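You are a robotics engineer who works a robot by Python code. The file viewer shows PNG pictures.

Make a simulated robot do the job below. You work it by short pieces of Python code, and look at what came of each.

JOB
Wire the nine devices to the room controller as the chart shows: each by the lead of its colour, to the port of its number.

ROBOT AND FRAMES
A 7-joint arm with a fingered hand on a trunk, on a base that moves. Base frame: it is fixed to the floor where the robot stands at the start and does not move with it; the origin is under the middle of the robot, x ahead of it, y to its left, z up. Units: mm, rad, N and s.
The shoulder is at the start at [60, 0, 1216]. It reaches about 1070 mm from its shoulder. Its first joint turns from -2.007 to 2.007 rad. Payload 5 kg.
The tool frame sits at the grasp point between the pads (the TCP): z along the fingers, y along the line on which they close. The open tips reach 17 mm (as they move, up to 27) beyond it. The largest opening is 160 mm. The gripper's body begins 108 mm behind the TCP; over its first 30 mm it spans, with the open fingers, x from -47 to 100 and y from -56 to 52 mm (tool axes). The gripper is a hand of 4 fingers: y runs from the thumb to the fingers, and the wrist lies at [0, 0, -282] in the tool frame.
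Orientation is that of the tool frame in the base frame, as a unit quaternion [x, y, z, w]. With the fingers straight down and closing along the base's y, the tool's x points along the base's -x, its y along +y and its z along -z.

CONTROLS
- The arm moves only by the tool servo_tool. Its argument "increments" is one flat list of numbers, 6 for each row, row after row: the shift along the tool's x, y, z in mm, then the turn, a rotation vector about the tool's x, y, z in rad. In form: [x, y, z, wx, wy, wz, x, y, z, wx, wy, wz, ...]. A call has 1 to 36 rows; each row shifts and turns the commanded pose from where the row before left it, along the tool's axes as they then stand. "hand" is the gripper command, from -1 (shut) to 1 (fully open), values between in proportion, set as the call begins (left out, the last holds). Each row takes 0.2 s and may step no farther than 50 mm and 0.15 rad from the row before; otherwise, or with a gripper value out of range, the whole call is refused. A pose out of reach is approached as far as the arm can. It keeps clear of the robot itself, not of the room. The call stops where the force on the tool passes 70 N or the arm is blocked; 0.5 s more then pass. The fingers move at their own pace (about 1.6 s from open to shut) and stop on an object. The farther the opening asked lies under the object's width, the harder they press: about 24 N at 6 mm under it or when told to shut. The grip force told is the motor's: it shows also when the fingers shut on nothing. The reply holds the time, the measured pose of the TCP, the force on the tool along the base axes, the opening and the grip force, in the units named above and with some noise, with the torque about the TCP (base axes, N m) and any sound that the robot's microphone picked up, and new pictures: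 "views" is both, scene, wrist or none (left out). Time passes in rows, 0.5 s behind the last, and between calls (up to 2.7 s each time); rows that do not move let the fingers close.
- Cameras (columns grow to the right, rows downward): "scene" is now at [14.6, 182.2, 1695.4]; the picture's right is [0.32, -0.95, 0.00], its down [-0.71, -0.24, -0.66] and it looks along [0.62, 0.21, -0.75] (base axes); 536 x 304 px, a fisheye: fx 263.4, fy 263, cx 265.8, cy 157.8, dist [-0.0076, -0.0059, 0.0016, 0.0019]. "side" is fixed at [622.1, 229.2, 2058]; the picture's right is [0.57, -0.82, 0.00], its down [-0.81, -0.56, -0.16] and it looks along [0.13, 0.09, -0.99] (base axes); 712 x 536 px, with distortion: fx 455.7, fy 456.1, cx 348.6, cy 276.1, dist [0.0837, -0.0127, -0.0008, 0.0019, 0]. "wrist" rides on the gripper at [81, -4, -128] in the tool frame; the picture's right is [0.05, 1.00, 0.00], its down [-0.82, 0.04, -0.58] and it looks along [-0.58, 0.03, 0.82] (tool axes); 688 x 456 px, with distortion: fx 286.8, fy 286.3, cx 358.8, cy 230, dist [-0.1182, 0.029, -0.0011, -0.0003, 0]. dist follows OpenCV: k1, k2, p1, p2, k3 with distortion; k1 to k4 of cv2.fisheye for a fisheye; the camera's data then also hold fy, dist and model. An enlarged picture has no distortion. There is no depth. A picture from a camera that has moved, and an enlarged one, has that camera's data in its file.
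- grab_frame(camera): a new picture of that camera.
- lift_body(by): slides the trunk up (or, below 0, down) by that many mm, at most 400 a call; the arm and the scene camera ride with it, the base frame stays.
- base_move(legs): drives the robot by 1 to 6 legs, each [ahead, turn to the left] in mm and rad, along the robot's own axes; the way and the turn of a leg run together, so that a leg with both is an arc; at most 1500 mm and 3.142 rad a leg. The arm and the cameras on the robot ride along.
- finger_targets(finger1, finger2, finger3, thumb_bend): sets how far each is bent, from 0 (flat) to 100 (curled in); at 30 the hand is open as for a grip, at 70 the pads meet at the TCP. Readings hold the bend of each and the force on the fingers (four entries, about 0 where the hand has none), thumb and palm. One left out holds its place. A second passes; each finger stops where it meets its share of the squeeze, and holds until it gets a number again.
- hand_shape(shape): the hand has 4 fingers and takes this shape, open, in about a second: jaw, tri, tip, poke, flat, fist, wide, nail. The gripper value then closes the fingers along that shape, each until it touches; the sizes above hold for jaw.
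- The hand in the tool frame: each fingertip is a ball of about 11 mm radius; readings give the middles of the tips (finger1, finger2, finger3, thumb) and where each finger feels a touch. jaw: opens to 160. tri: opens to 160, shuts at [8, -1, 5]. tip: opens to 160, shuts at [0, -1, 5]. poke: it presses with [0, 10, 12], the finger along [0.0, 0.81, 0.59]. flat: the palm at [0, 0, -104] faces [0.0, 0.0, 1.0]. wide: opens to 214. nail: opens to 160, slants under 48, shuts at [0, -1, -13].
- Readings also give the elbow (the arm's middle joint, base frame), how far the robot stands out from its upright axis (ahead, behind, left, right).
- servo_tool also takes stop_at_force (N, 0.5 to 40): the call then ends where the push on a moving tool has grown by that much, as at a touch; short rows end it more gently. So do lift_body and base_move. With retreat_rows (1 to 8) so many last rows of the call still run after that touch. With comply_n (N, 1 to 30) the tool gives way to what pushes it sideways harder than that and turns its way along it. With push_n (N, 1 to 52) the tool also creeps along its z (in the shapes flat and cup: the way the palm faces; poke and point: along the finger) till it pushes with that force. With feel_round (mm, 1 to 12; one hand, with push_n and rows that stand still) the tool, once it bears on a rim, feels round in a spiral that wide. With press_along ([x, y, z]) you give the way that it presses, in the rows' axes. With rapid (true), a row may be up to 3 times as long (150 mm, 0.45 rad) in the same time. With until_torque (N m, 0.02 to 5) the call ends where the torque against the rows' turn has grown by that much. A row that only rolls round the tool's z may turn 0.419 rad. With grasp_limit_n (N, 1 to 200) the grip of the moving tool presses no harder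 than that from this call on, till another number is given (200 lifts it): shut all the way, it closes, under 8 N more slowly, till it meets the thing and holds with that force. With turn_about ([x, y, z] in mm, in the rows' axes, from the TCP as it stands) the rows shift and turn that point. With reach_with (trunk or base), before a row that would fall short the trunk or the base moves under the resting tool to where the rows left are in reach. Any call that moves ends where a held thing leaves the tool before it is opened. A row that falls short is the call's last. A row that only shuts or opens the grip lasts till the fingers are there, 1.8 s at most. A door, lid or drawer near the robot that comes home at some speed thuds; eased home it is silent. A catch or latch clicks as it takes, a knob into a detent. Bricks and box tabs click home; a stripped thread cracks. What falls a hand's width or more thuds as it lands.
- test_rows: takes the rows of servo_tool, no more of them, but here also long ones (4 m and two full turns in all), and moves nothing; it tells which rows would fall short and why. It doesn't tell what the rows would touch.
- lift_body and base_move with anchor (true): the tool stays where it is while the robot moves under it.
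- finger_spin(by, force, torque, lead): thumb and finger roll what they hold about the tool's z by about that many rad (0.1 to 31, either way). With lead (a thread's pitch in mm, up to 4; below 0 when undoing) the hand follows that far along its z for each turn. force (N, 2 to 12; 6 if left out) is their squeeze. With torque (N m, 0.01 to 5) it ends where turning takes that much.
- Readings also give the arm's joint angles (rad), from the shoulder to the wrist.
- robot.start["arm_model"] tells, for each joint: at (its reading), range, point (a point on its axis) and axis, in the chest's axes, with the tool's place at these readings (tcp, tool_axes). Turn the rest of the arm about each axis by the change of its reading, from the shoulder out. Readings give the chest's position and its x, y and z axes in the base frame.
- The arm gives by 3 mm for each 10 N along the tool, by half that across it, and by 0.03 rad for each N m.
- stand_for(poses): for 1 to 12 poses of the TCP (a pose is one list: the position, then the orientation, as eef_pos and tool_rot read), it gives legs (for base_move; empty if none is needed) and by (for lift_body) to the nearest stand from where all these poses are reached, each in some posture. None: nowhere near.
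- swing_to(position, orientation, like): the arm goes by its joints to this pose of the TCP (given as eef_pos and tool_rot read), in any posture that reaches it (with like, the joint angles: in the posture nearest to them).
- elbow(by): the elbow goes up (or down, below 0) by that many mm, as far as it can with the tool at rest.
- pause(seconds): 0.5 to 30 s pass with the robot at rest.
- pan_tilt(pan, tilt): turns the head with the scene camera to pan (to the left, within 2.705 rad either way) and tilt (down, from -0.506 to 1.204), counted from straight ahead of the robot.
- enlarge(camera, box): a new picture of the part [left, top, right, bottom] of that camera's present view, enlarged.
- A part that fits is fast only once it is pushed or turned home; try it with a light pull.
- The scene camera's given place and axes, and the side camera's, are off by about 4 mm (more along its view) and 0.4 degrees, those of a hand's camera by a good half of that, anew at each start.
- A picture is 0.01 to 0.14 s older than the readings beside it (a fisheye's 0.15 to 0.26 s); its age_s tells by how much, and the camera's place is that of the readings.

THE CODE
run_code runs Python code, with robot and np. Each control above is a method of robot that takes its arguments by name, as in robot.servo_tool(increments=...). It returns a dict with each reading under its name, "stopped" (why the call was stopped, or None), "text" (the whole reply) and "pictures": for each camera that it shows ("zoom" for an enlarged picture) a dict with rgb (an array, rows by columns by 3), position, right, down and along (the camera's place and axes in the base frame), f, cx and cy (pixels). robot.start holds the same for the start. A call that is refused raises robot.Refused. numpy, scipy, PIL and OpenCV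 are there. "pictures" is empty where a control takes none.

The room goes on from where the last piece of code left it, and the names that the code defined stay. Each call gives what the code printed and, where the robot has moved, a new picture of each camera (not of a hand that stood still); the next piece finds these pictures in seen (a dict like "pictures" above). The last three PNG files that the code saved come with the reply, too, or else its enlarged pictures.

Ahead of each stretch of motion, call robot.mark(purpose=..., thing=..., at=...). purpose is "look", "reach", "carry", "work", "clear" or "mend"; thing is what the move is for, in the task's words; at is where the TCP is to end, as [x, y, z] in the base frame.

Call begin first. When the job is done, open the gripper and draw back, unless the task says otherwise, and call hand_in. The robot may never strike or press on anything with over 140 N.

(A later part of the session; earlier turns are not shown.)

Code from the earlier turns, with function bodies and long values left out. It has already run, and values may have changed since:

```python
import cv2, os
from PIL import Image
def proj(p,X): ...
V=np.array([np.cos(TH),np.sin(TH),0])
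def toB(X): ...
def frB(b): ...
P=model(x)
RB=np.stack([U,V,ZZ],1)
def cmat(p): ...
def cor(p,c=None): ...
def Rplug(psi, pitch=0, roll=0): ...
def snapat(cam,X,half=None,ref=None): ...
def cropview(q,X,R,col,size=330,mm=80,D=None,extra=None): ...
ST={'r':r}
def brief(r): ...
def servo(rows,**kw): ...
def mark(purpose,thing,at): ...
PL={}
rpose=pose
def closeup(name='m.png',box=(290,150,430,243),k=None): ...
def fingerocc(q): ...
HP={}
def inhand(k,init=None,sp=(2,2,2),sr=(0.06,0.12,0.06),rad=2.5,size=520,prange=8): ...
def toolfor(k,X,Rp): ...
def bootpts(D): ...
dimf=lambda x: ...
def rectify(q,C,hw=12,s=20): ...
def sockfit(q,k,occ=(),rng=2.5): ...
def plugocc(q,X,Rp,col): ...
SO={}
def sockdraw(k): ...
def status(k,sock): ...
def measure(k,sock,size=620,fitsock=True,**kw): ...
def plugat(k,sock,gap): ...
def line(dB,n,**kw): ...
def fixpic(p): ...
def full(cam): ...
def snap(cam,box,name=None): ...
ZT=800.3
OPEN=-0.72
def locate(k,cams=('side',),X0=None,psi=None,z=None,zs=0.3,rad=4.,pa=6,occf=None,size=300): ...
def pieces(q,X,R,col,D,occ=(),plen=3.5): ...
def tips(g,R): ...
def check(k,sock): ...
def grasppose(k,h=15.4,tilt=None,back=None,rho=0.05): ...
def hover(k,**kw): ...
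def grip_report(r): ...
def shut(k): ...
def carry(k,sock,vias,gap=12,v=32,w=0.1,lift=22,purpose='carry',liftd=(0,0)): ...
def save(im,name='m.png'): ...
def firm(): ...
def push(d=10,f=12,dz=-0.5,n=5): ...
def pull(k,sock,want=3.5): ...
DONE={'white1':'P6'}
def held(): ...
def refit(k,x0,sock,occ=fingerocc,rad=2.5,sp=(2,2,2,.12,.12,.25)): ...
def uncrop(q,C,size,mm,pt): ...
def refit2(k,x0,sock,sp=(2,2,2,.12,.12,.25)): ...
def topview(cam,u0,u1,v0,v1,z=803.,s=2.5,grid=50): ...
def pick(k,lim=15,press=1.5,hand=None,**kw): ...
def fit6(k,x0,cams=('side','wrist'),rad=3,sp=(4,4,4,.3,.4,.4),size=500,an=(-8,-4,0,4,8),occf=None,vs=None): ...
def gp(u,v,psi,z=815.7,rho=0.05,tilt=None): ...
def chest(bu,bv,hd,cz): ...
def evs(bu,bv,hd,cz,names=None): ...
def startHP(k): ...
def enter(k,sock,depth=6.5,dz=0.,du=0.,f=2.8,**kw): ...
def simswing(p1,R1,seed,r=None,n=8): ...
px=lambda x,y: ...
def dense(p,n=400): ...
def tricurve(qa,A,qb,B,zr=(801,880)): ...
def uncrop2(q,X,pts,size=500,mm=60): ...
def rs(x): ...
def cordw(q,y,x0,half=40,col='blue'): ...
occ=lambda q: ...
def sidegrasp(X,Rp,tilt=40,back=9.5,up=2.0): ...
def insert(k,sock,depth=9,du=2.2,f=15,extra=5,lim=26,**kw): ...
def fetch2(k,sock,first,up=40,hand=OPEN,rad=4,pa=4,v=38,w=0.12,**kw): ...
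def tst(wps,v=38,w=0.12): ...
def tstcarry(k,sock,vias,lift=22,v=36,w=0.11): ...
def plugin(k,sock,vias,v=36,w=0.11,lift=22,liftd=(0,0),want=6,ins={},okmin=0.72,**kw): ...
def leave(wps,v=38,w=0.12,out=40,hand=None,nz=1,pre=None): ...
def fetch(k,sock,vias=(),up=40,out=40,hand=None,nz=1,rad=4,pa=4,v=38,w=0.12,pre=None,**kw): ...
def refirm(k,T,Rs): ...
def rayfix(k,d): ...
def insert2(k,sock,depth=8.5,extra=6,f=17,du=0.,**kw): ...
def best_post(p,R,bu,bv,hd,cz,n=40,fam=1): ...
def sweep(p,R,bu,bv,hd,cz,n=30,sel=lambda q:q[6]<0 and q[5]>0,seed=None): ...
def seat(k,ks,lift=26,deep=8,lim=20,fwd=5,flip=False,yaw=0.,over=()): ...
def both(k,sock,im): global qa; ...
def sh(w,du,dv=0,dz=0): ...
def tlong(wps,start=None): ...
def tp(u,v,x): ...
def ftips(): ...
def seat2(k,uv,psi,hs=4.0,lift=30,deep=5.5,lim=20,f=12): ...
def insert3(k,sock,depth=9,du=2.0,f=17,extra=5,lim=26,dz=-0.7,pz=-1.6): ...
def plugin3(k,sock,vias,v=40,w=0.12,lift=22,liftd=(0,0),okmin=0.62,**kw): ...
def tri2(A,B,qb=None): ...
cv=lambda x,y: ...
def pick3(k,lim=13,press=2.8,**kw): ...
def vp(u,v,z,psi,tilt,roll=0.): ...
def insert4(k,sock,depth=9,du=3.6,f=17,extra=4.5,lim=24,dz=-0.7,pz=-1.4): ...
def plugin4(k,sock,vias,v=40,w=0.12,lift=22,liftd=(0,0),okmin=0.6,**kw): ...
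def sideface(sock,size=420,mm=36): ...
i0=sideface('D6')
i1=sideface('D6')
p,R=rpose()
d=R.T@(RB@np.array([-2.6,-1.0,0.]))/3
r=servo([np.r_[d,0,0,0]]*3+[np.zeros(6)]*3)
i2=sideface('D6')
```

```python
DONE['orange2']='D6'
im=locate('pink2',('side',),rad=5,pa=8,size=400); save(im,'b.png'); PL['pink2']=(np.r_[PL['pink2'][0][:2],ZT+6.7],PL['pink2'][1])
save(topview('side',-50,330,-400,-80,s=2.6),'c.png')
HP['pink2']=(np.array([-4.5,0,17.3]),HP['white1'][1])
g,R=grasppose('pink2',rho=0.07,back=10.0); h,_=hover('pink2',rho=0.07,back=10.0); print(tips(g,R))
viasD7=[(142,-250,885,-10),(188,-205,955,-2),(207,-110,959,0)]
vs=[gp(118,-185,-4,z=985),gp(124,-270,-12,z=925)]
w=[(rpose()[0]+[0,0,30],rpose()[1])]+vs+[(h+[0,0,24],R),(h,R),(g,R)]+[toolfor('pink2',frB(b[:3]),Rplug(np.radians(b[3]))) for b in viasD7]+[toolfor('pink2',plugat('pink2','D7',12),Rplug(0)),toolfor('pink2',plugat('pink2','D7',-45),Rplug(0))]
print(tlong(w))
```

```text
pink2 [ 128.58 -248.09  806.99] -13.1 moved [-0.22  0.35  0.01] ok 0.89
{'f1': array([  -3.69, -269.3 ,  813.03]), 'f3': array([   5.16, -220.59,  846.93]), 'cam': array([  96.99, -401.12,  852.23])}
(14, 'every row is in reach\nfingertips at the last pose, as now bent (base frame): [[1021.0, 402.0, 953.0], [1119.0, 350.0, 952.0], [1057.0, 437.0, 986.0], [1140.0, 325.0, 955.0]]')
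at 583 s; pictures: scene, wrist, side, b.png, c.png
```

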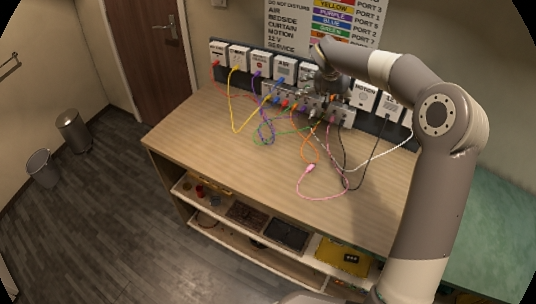

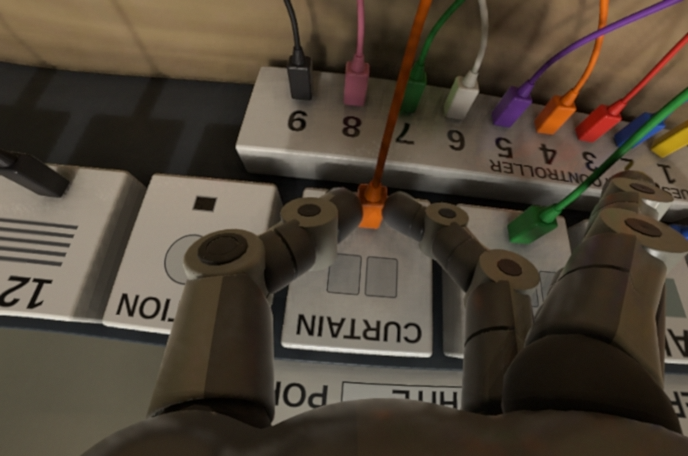

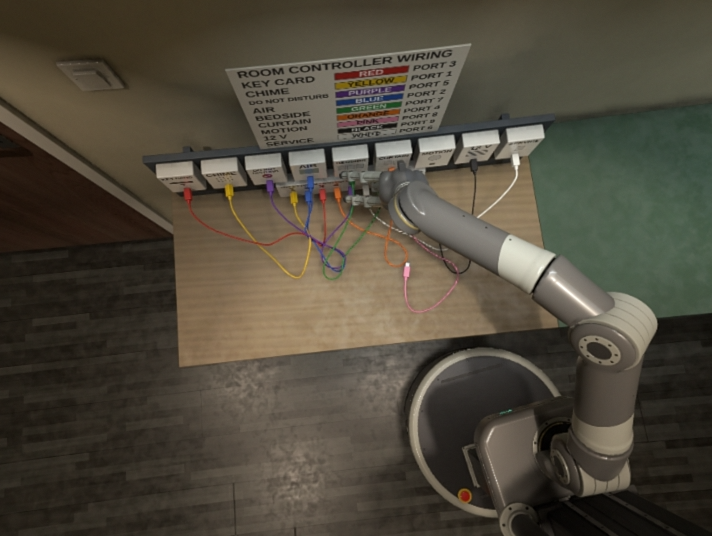

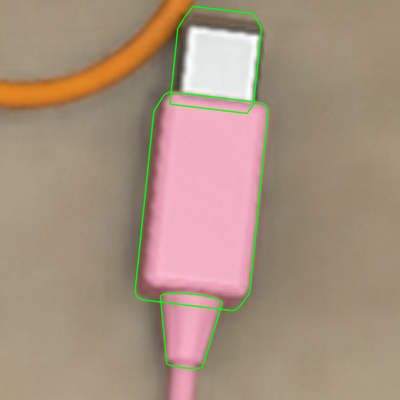

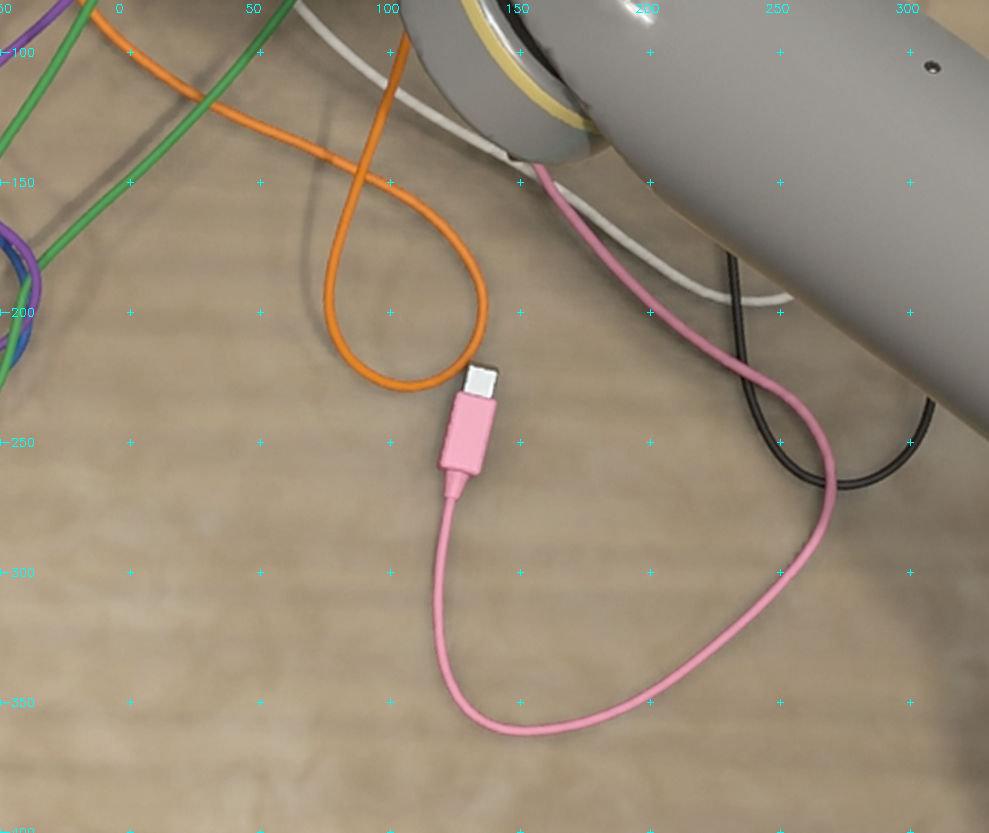

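```python
print(fetch('pink2','D7',vias=vs,up=24,hand=OPEN,pre=(-4.5,0.8,0.5),rho=0.07,back=10.0)); print(ST['r']['fingertips'])
save(np.hstack([sideface(s,size=300,mm=44) for s in ('D4','D5','D6','D8')]),'a.png')
```

```text
{'f1': array([  -3.69, -269.3 ,  813.03]), 'f3': array([   5.16, -220.59,  846.93]), 'cam': array([  96.99, -401.12,  852.23])}
t=585.8 tcpB=[ 122.6  -277.49  844.5 ] F_B=[ 0.68  0.47 -0.2 ] w=24.2 gf=0.1 ff=[0.1, 0.1, 0.0, 0.0, 0.0, 0.0] q=[-0.06  0.44  0.72  2.12 -1.53  0.99  0.19] stop=None
   > joints allow a turn about the tool's z of: [2.793, -3.142]
   err [ 0.49 -5.04  0.71]
pink2 [ 128.13 -247.74  807.86] -13.5 moved [-0.45  0.36  0.86] ok 0.83
True
[[30.2, 124.6, -15.1], [0.4, 21.7, 6.1], [-30.1, 125.0, -14.9], [-0.2, -24.0, 3.9]]
at 586 s; pictures: scene, wrist, side, m.png, a.png
```

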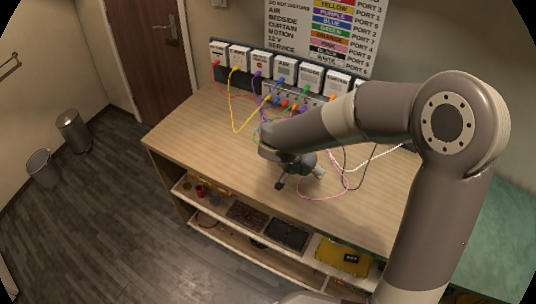

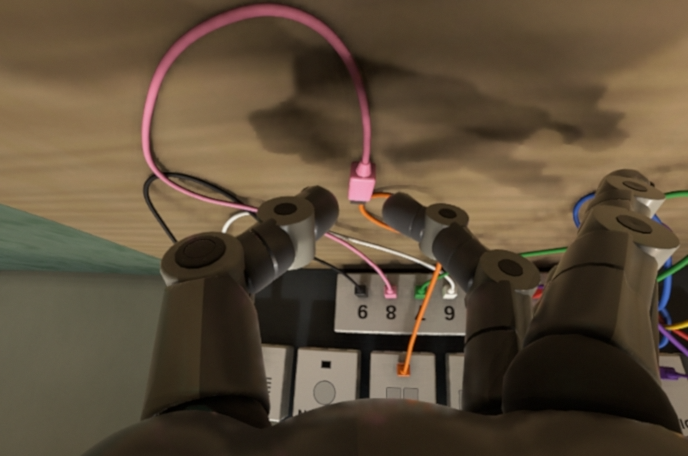

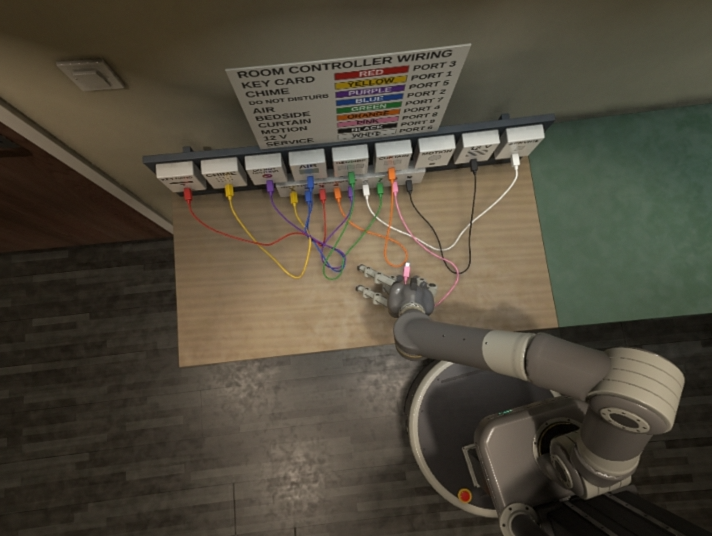

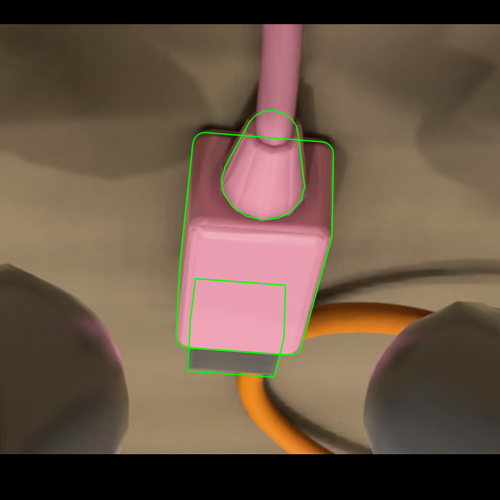

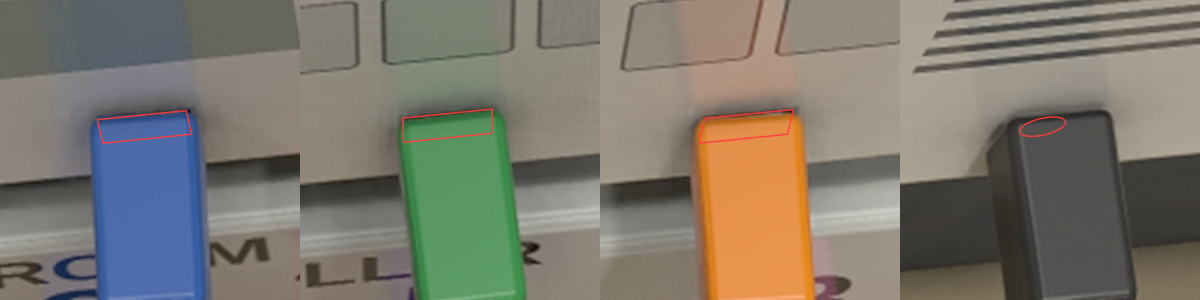

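```python
im=pick3('pink2',rho=0.07,back=9.6); save(im,'b.png')
```

```text
t=587.9 tcpB=[ 123.07 -258.95  818.3 ] F_B=[0.42 1.09 5.3 ] w=24.5 gf=0.0 ff=[0.0, 0.1, 0.1, 0.0, 5.2, 0.0] q=[-0.09  0.51  0.66  2.09 -1.61  0.98  0.24] stop=None
   > touch: [-, -, -, [8.0, -25.4, 19.8]]
   > joints allow a turn about the tool's z of: [2.793, -3.142]
   err [-1.27  0.39  1.52] [ 1.74 -7.44  6.43] rows 10 eef-cam [ 0.06  0.29 -0.06]
t=588.9 tcpB=[ 124.35 -260.07  819.5 ] F_B=[1.12 0.22 5.2 ] w=133.2 gf=6.7 ff=[0.0, 4.3, 0.0, 0.0, 9.1, 0.1] q=[-0.09  0.51  0.66  2.09 -1.61  0.98  0.24] stop=None
   > mean force: [1.09, -0.69, 4.57]
   > touch: [-, [0.9, 6.7, 4.8], -, [3.9, -15.1, 11.8]]
[[30.2, 124.6, -15.1], [-0.7, 15.9, 3.0], [-30.1, 125.0, -14.9], [-0.2, -19.0, 2.5]] [1.0, 69.0, 1.0, 66.0]
   contact below ball centres [2.2, 10.1]
pink2 in hand [-3.37 -1.01 16.63] d [-0.7   0.2  -0.33] [0.09 0.06 0.63] ok 0.77 sd [0.76 0.11 0.33] [0.59 0.19 0.26] | B [ 127.7  -248.48  807.53] yaw,pitch,roll [-12.88  -0.06   0.09]
at 589 s; pictures: scene, wrist, side, b.png
```

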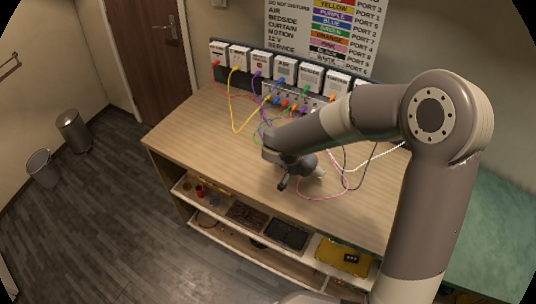

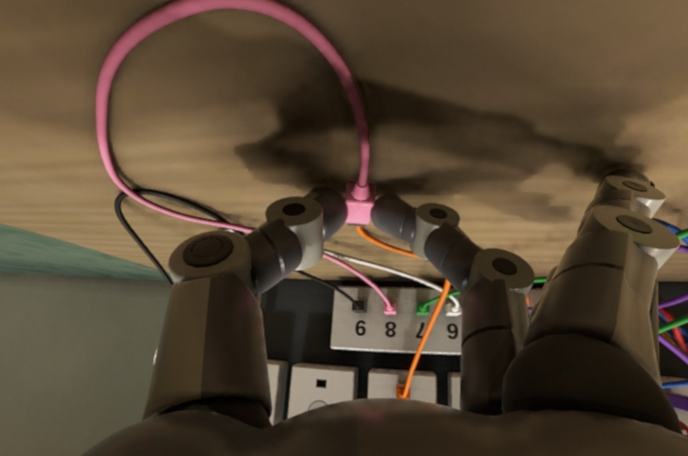

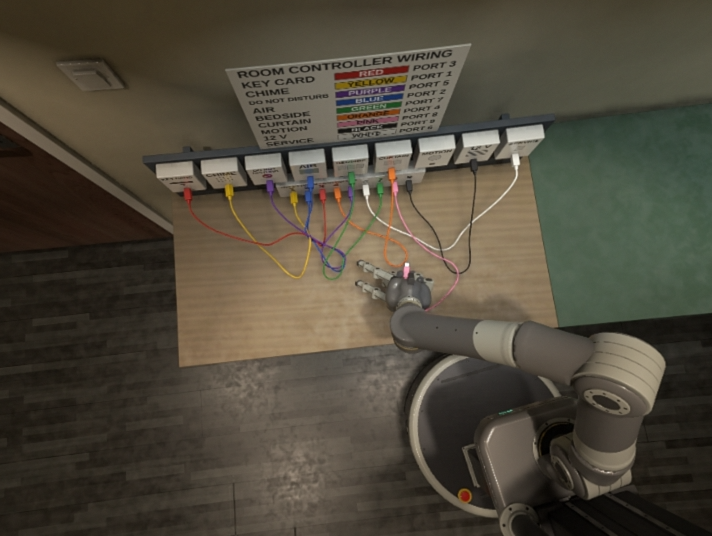

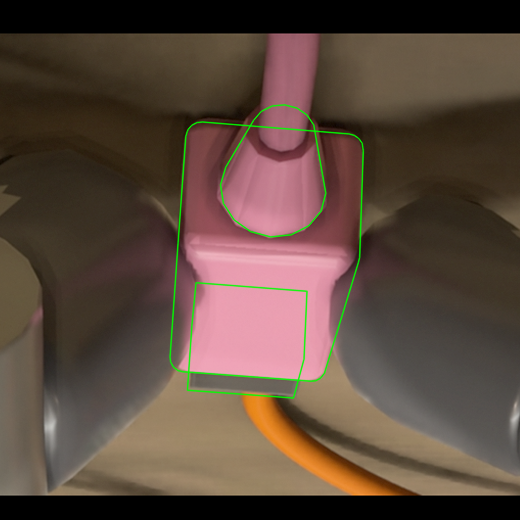

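```python
print(plugin4('pink2','D7',viasD7,v=44,w=0.13,lift=20,extra=6.0))
```

```text
t=591.7 tcpB=[209.44 -53.15 953.4 ] F_B=[-0.14 -0.01 -0.4 ] w=133.1 gf=4.6 ff=[0.0, 4.6, 0.0, 0.0, 4.6, 0.0] q=[ 0.31  0.52  0.72  1.66 -1.18  0.82 -0.76] stop=None
   > touch: [-, [1.7, 7.7, 5.1], -, [1.0, -7.5, 5.2]]
   > joints allow a turn about the tool's z of: [5.411, -2.269]
   err [ 1.96  0.78 -2.87] [-2.9   2.57 -1.04] rows 11 eef-cam [ 0.43 -0.28  0.11]
[[30.2, 124.6, -15.1], [-0.7, 15.9, 3.0], [-30.1, 125.0, -14.9], [0.2, -18.3, 4.7]]
   contact below ball centres [2.9, 1.1]
pink2 in hand [-2.39 -0.76 14.92] d [-1.79  0.22  0.85] [ 2.23 -0.96  0.75] ok 0.92 sd [0.47 0.07 0.22] [0.49 0.18 0.27] | B [209.7  -42.42 942.37] yaw,pitch,roll [0.67 0.81 2.38]
   socket offset [ 1.15 -0.5 ] 0.77 0.72
   nose tip vs socket (u,v,z) [  0.23 -13.05  -2.15]
t=593.6 tcpB=[205.57 -31.37 957.3 ] F_B=[ 1.25 -3.74  0.6 ] w=133.0 gf=5.8 ff=[0.0, 5.0, 0.0, 0.1, 5.6, 0.0] q=[ 0.25  0.58  0.69  1.54 -1.2   0.93 -0.84] stop=None
   > touch: [-, [1.5, 7.0, 3.7], -, [1.2, -9.0, 4.8]]
   > joints allow a turn about the tool's z of: [5.411, -2.094]
   err [-2.49 -1.08  1.74] [-2.56 -0.88 -3.23] rows 9 eef-cam [0.21 0.37 0.3 ]
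   contact below ball centres [1.2, 1.2]
   tip by arm [-2.14  8.26  1.26]
t=594.5 tcpB=[208.35 -33.52 955.9 ] F_B=[ 2.94 -4.54  0.6 ] w=131.7 gf=12.5 ff=[0.1, 11.5, 0.0, 0.1, 13.0, 0.1] q=[ 0.25  0.58  0.69  1.55 -1.2   0.93 -0.84] stop=None
   > mean force: [-2.1, -3.98, 0.63]
   > touch: [-, [1.3, 10.3, 6.0], -, [1.1, -5.4, 5.8]]
   contact below ball centres [2.6, 2.7]
   pinch shift 2.3999999999999995 [ 0.72  6.11 -0.15]
t=595.9 tcpB=[208.3  -25.79 957.4 ] F_B=[  0.12 -13.88   3.1 ] w=131.6 gf=13.0 ff=[0.1, 13.2, 0.0, 0.1, 14.0, 0.0] q=[ 0.25  0.59  0.69  1.52 -1.2   0.94 -0.86] stop=None
   > touch: [-, [0.8, 10.2, 4.7], -, [1.2, -6.5, 5.6]]
   > joints allow a turn about the tool's z of: [5.411, -2.094]
   > heard: snap
   contact below ball centres [1.2, 2.5]
[[29.9, 126.9, -17.5], [-0.2, 17.7, 3.3], [-29.6, 126.6, -17.4], [0.1, -15.3, 4.0]]
t=597.0 tcpB=[209.21 -26.58 956.5 ] F_B=[-0.97  1.63  2.5 ] w=131.6 gf=12.3 ff=[0.0, 12.8, 0.0, 0.0, 11.3, 0.0] q=[ 0.26  0.58  0.69  1.54 -1.2   0.92 -0.84] stop=None
   > mean force: [0.91, 2.27, 2.22]
   > touch: [-, [1.5, 9.8, 5.0], -, [0.8, -6.4, 6.5]]
   > joints allow a turn about the tool's z of: [5.411, -2.094]
   PULL 2.2 N, moved -0.8
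True
pink2 in hand [-2.5   2.05 14.83] d [-0.02  2.82 -0.04] [-0.41 -2.84 -0.22] ok 0.66 sd [0.46 0.06 0.22] [0.5  0.23 0.28] | B [207.59 -16.64 945.38] yaw,pitch,roll [-0.34  2.96 -0.35]
   nose tip vs socket (u,v,z) [-1.36 12.71  1.95]
True
at 597 s; pictures: scene, wrist, side, a.png, m.png
```

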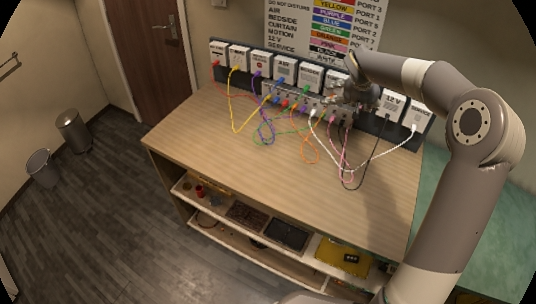

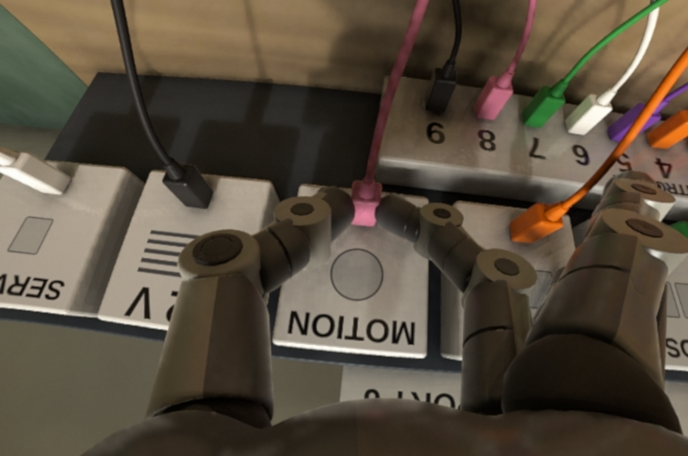

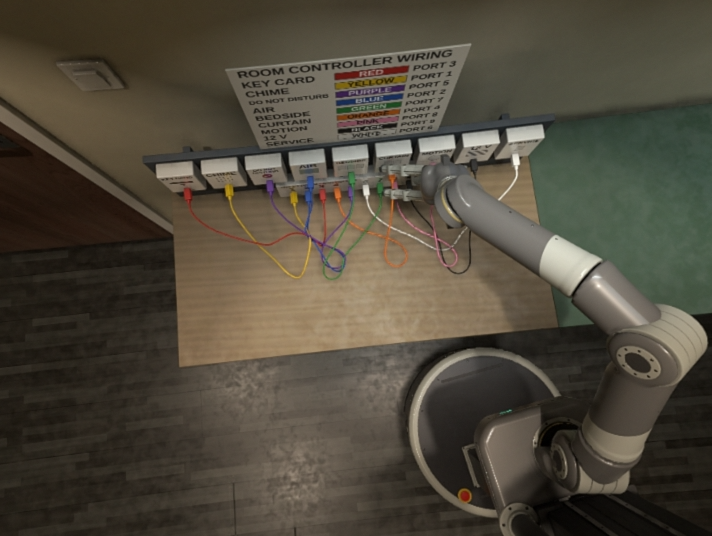

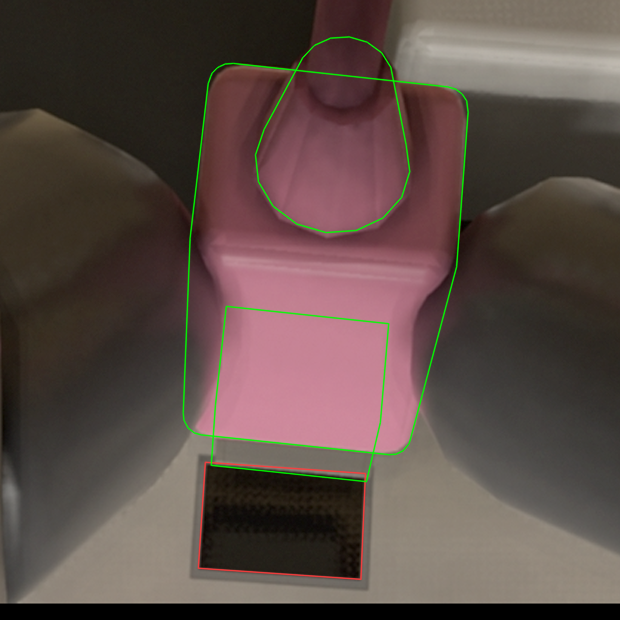

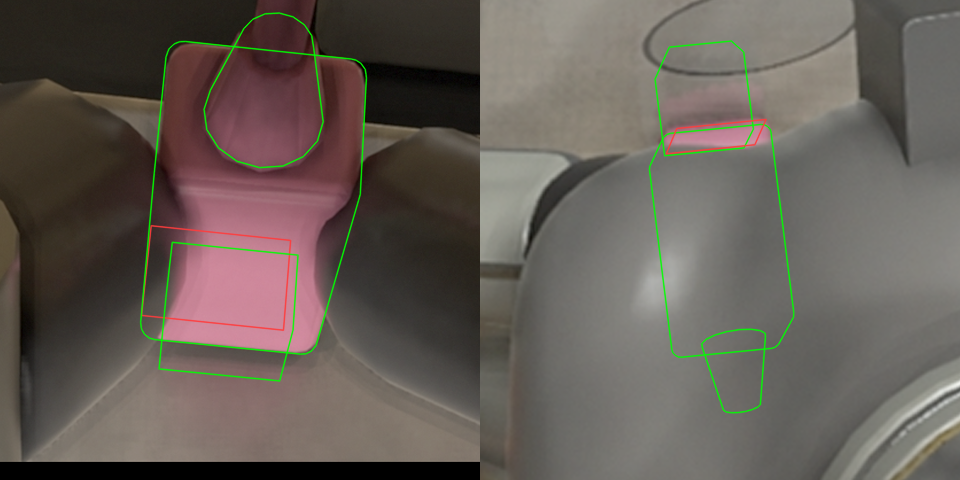

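```python
okp=pull('pink2','D7',want=7.5); print(okp)
if okp:
    p,R=rpose(); w=[(frB([228,-130,1035]),R),(frB([300,-300,1075]),R)]
    mark('clear','pink lead at MOTION, let go and draw back',w[-1][0])
    r=leave(w,v=36,w=0.1,out=40,hand=-0.6,nz=2)
```

```text
t=598.1 tcpB=[209.05 -28.43 955.5 ] F_B=[-1.08  6.37  2.3 ] w=131.4 gf=11.9 ff=[0.0, 12.1, 0.0, 0.0, 10.3, 0.0] q=[ 0.26  0.58  0.68  1.54 -1.2   0.92 -0.84] stop=None
   > mean force: [4.43, 4.81, 2.35]
   > touch: [-, [1.3, 11.3, 5.2], -, [1.1, -4.5, 6.0]]
   > joints allow a turn about the tool's z of: [5.411, -2.094]
   PULL 6.5 N, moved -1.9
True
t=602.9 tcpB=[ 300.68 -303.07 1075.8 ] F_B=[ 0.66 -0.31  0.4 ] w=31.6 gf=0.0 ff=[0.0, 0.0, 0.0, 0.1, 0.0, 0.1] q=[ 1.56  0.64  2.29  2.19 -1.46  1.45 -0.8 ] stop=None
   > joints allow a turn about the tool's z of: [3.84, -2.094]
   err [ 0.68 -3.07  0.8 ]
at 603 s; pictures: scene, wrist, side
```

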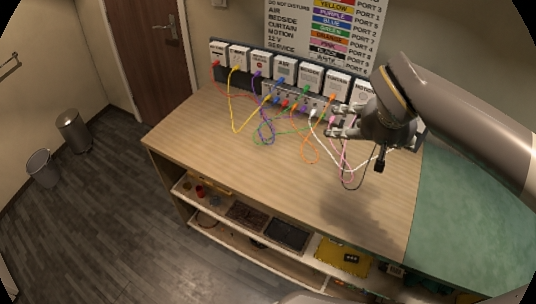

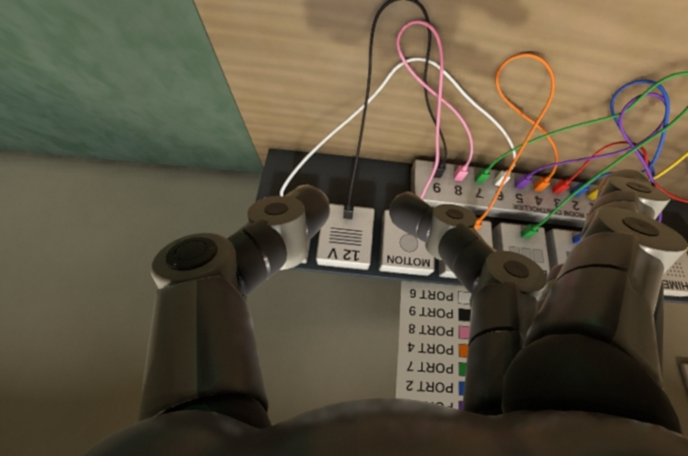

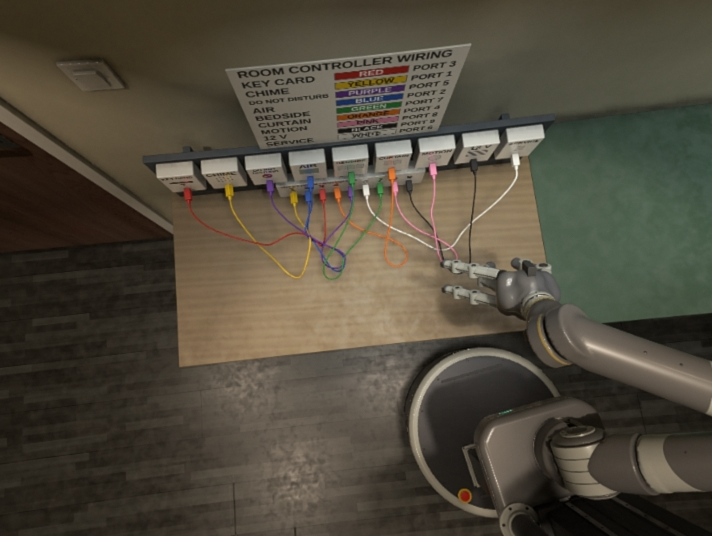

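```python
rows=[]
for grp in ('P','D'):
    ims=[]
    for i in range(1,10):
        s=f'{grp}{i}'; q=cor(snapat('side',P[s],30))
        im=cropview(q,P[s]-V*14,None,'x',size=260,mm=56,extra=sockdraw(s)); cv2.putText(im,s,(4,18),0,0.6,(0,255,255),2); ims.append(im)
    ims.append(np.zeros_like(ims[0])); rows+= [np.hstack(ims[:5]),np.hstack(ims[5:])]
save(np.vstack(rows),'a.png')
g_=lambda s:np.clip(255*(s['rgb']/255.)**0.8,0,255).astype(np.uint8)
save(g_(snap('side',[215,35,485,215])),'b.png')
save(g_(snap('scene',[200,30,370,170])),'c.png')
```

```text
at 603 s; pictures: a.png, b.png, c.png
```

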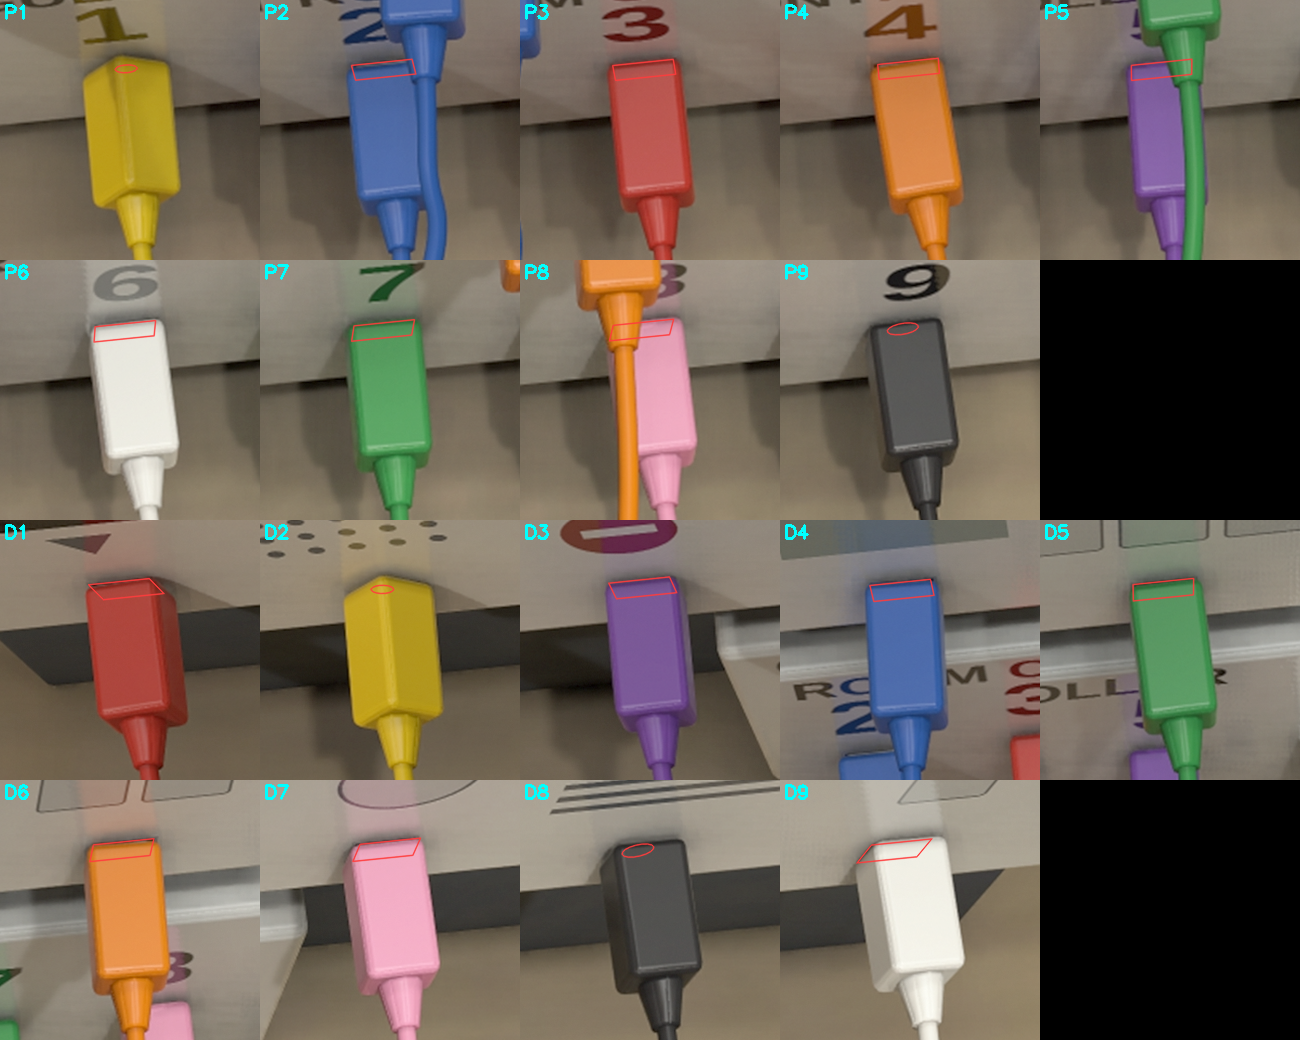

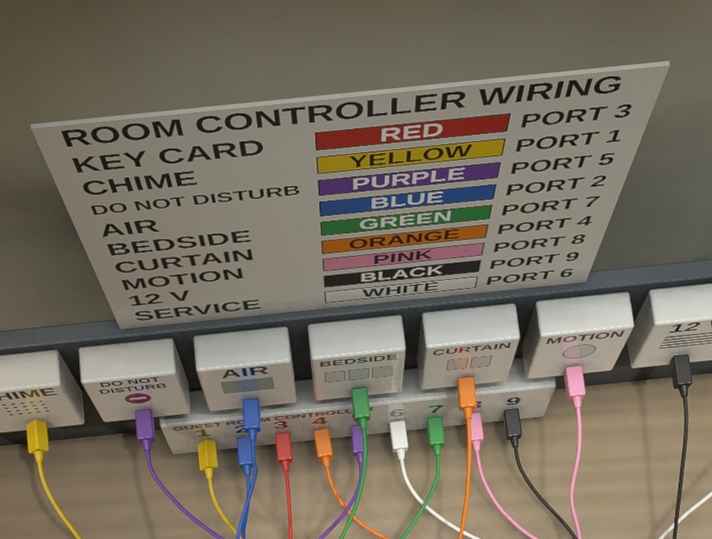

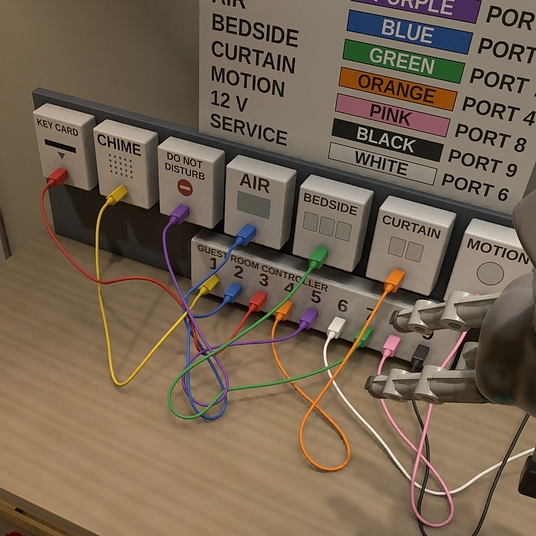

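```python
cols=dict(P1='yellow',P2='blue',P3='red',P4='orange',P5='purple',P6='white',P7='green',P8='pink',P9='black',D1='red',D2='yellow',D3='purple',D4='blue',D5='green',D6='orange',D7='pink',D8='black',D9='white')
ims=[]
for s in ('P2','P3','P4','P5','P6','P7','D4','D6'):
    qs_=[cor(snapat('side',P[s],14)) for _ in range(3)]
    im=np.mean([cropview(q,P[s]-V*2,None,'x',size=320,mm=26).astype(float) for q in qs_],0).astype(np.uint8); cv2.putText(im,s,(4,18),0,0.6,(0,255,255),2); ims.append(im)
save(np.vstack([np.hstack(ims[:4]),np.hstack(ims[4:])]),'a.png')
ims=[]
for s in ('P2','P3','P4','P5','P6','D4','D5','D6'):
    q=cor(snapat('scene',P[s],12)); im=cropview(q,P[s]-V*12,None,'x',size=320,mm=56); cv2.putText(im,s,(4,18),0,0.6,(0,255,255),2); ims.append(im)
save(np.vstack([np.hstack(ims[:4]),np.hstack(ims[4:])]),'b.png')
for s,c in cols.items():
    if c=='yellow': continue
    b=toB(SO.get(s,P[s])); q=[cor(snapat('side',P[s]-V*15,24))]
    x0=np.array([b[0],-15.5,b[2],0,0,0]); posef_=lambda x:(frB(x[:3]),Rplug(x[3],x[4],x[5]))
    print(s,end=' '); fit6(c+'1',x0,vs=q,rad=1.5,sp=(1,3,0.15,.05,.02,.05),an=(-2,2))
```

```text
P2 blue1 [-120.   -15.9  844.7] [-0.3 -1.6 -1.8] ok 0.63 lowest [37.2 39.6]
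P3 red1 [-80.  -15.1 844.6] [ 0.3 -0.7  0.8] ok 0.79 lowest [37.3 40. ]
P4 orange1 [-38.6 -15.6 844.9] [ 3.1 -0.7 -2.3] ok 0.76 lowest [37.5 40.2]
P5 purple1 [ -1.  -15.2 844.8] [-3.1 -0.5  0.4] ok 0.66 lowest [37.6 40.4]
P6 white1 [ 40.6 -15.1 843.7] [ 0.5 -0.5  0.7] ok 0.72 lowest [36.5 39.3]
P7 green1 [ 79.9 -14.9 844.3] [-2.7 -1.3 -5.8] ok 0.65 lowest [36.4 39. ]
P8 pink1 [120.  -15.1 844.7] [-0.2  1.7 -1.9] ok 0.7 lowest [37.1 40.8]
P9 black1 [160.2 -15.3 845.3] [ 0.1 -1.2 -2.4] ok 0.75 lowest [37.8 41.8]
D1 red1 [-414.6  -15.8  945.3] [ 2.9 -0.   1.2] ok 0.63 lowest [138.1 141. ]
D3 purple1 [-207.7  -15.8  946.2] [ 0.7 -1.2 -0.1] ok 0.75 lowest [138.9 141.5]
D4 blue1 [-104.9  -15.7  944.8] [-2.8 -0.7  0.5] ok 0.73 lowest [137.6 140.3]
D5 green1 [  0.5 -15.8 945.2] [ 0.1  0.8 -3.2] ok 0.67 lowest [137.7 140.9]
D6 orange1 [103.5 -15.9 945. ] [-3.7  0.9 -7. ] ok 0.65 lowest [137.  140.4]
D7 pink1 [208.  -15.9 944.9] [-0.1  0.6 -0.1] ok 0.67 lowest [137.8 140.9]
D8 black1 [311.8 -15.9 945. ] [-1.   0.3 -3.1] ok 0.74 lowest [137.6 142. ]
D9 white1 [415.8 -15.3 945. ] [-1.  -0.7 -0.5] ok 0.53 lowest [137.8 140.5]
at 603 s; pictures: a.png, b.png
```

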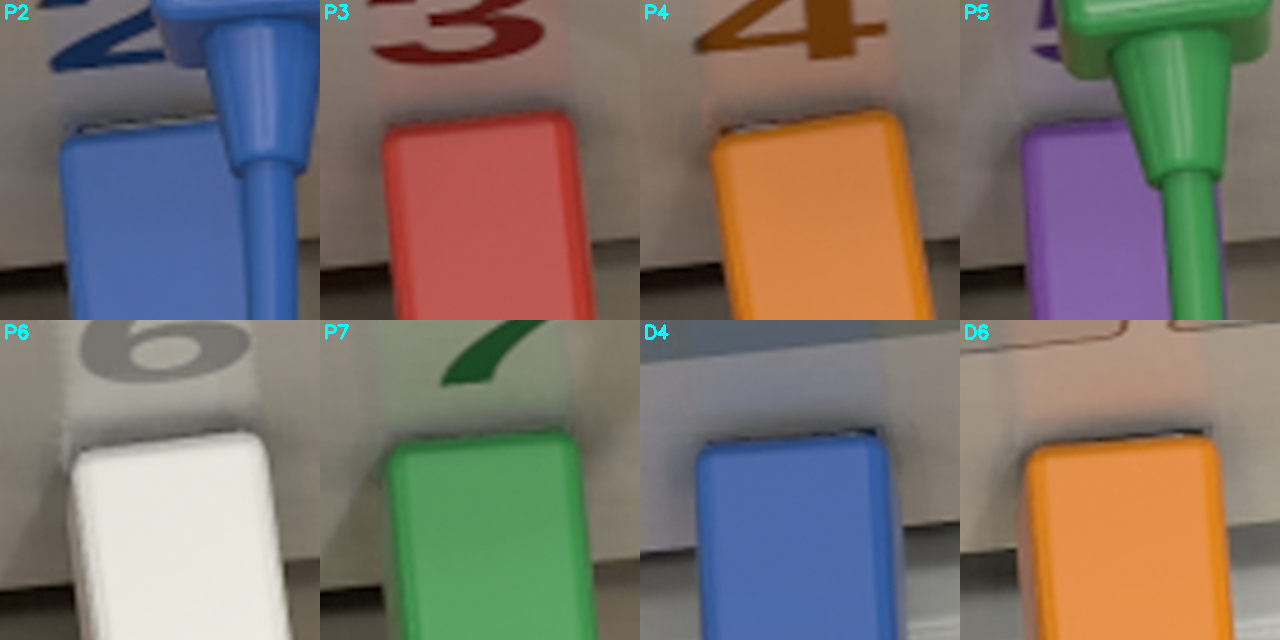

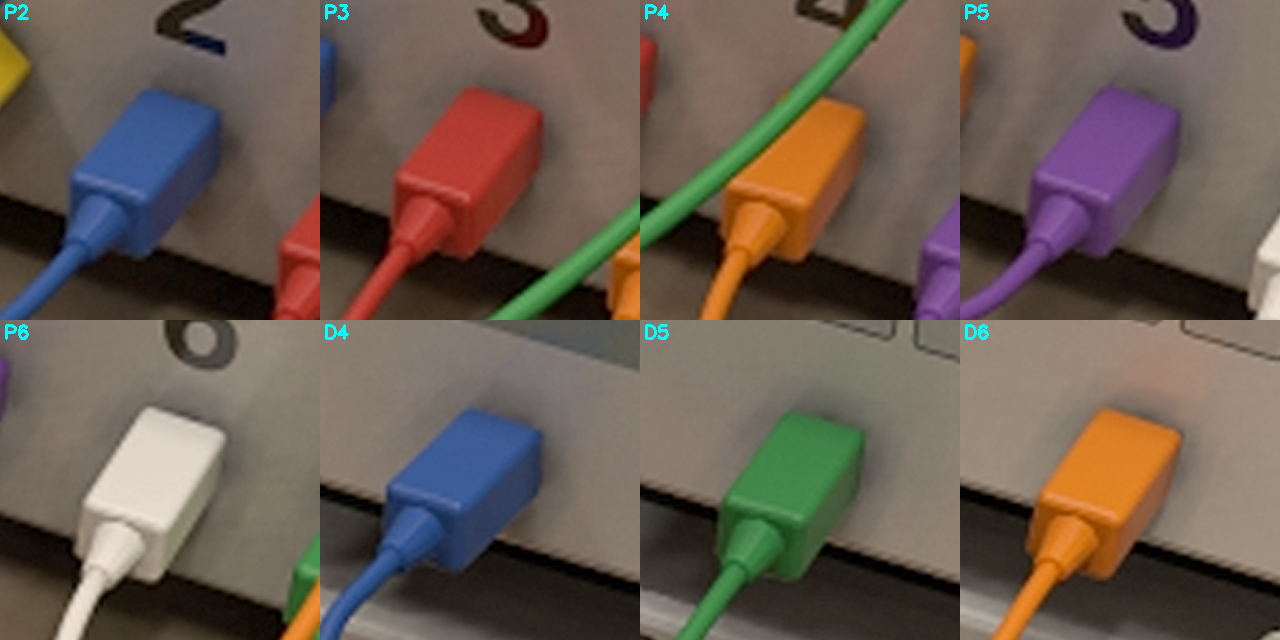

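```python
import os,glob
print(os.getcwd()); fs=sorted(glob.glob('*')); print(len(fs),fs[:12],fs[-12:])
zs=[f for f in fs if f.endswith('zoom.png')]
if zs: im=Image.open(zs[-1]); print(im.info)
```

```text
/workdir/runs/start0
9 ['a.png', 'b.png', 'c.png', 'm.png', 'm2.png', 'now.json', 'pics', 'printed.txt', 'side.png'] ['a.png', 'b.png', 'c.png', 'm.png', 'm2.png', 'now.json', 'pics', 'printed.txt', 'side.png']
at 603 s; pictures: none, as the robot has not moved
```

```python
fs=sorted(glob.glob('pics/*.png'),key=lambda f:int(os.path.basename(f).split('_')[0]) if os.path.basename(f).split('_')[0].isdigit() else -1)
import collections
print(len(fs),collections.Counter(os.path.basename(f).split('_',1)[-1] for f in fs)); print(fs[:5],fs[-5:])
zs=[f for f in fs if f.endswith('zoom.png')]
print(Image.open(zs[-1]).info)
```

```text
2135 Counter({'wrist.png': 930, 'zoom.png': 542, 'side.png': 402, 'scene.png': 261})
['pics/000_scene.png', 'pics/000_wrist.png', 'pics/000_side.png', 'pics/001_scene.png', 'pics/001_side.png'] ['pics/2176_zoom.png', 'pics/2177_side.png', 'pics/2178_zoom.png', 'pics/2179_side.png', 'pics/2180_zoom.png']
{}
at 603 s; pictures: none, as the robot has not moved
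```

```python
from scipy import ndimage as ndi, optimize as opt
sf=[f for f in fs if f.endswith('side.png')]; idx=np.array([int(os.path.basename(f).split('_')[0]) for f in sf])
qf=cor(full('side'))
def strip(img,u0,du,ch):
    vv=np.arange(-37,6,0.5); pts=np.array([[u0+a,v,851.5] for a in du for v in vv]); uv=proj(qf,frB(pts))
    f=img[...,ch[0]]-img[...,ch[1]]
    return ndi.map_coordinates(f,[uv[:,1],uv[:,0]],order=3).reshape(len(du),-1).mean(0),vv
imgs=[np.array(Image.open(f).convert('RGB')).astype(float) for f in sf]
out={}
for nm,u0,du,ch in (('P2',-120,(-6.5,-5,-3.5),(2,0)),('P3',-80,(-6.5,-5,-3.5,4,6),(0,1))):
    S=np.array([strip(im,u0,du,ch)[0] for im in imgs]); vv=np.arange(-37,6,0.5); ref=S[-25:].mean(0); res=[]
    for s in S:
        best=None
        for d in np.arange(-2.5,2.5,0.05):
            rr=np.interp(vv-d,vv,ref); A=np.c_[rr,np.ones_like(rr)][6:-6]; c,*_=np.linalg.lstsq(A,s[6:-6],rcond=None); e=np.std(A@c-s[6:-6])/max(abs(c[0]),1e-3)
            if best is None or e<best[1]: best=(d,e,c[0])
        res.append(best)
    out[nm]=np.array(res)
im=np.full((500,1200,3),255,np.uint8)
for y in (-1,-0.5,0,0.5,1,1.5): cv2.line(im,(0,int(300-y*150)),(1200,int(300-y*150)),(200,200,200),1); cv2.putText(im,str(y),(2,int(300-y*150)-2),0,0.4,(0,0,0),1)
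for nm,c in (('P2',(0,0,255)),('P3',(255,0,0))):
    for i,(d,e,g) in zip(idx,out[nm]):
        if e<3.5 and 0.7<g<1.3: cv2.circle(im,(int(i/2200*1180)+10,int(300-d*150)),2,c,-1)
for i in range(0,2200,200): cv2.putText(im,str(i),(int(i/2200*1180)+10,495),0,0.4,(0,0,0),1)
save(im,'a.png')
```

```text
at 603 s; pictures: a.png
```

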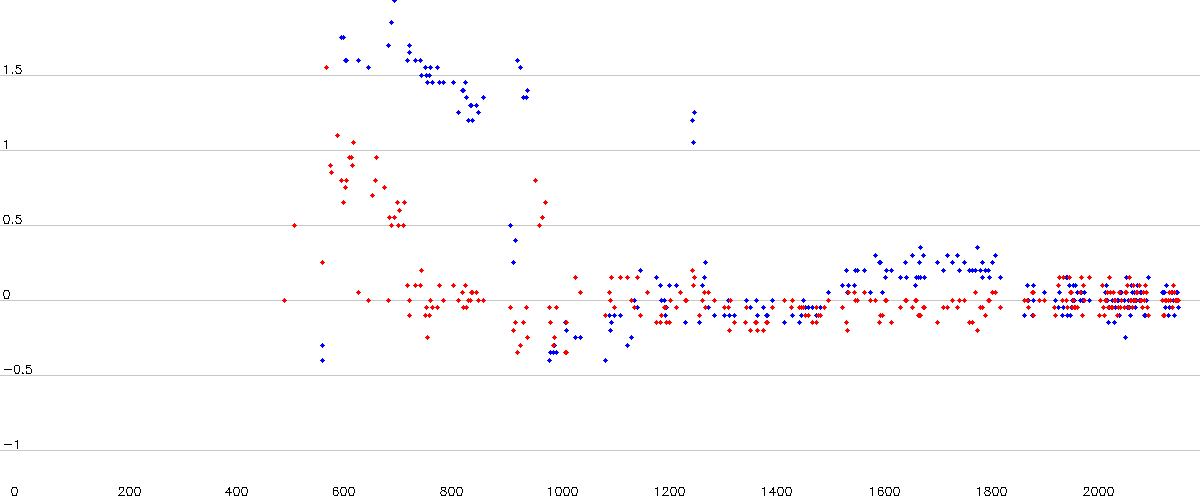

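```python
qd=cor(snap('side',[262,165,382,255])); qs=cor(snap('scene',[238,68,318,148]))
save(g_(qd),'a.png'); save(g_(qs),'b.png')
```

```text
at 603 s; pictures: a.png, b.png
```

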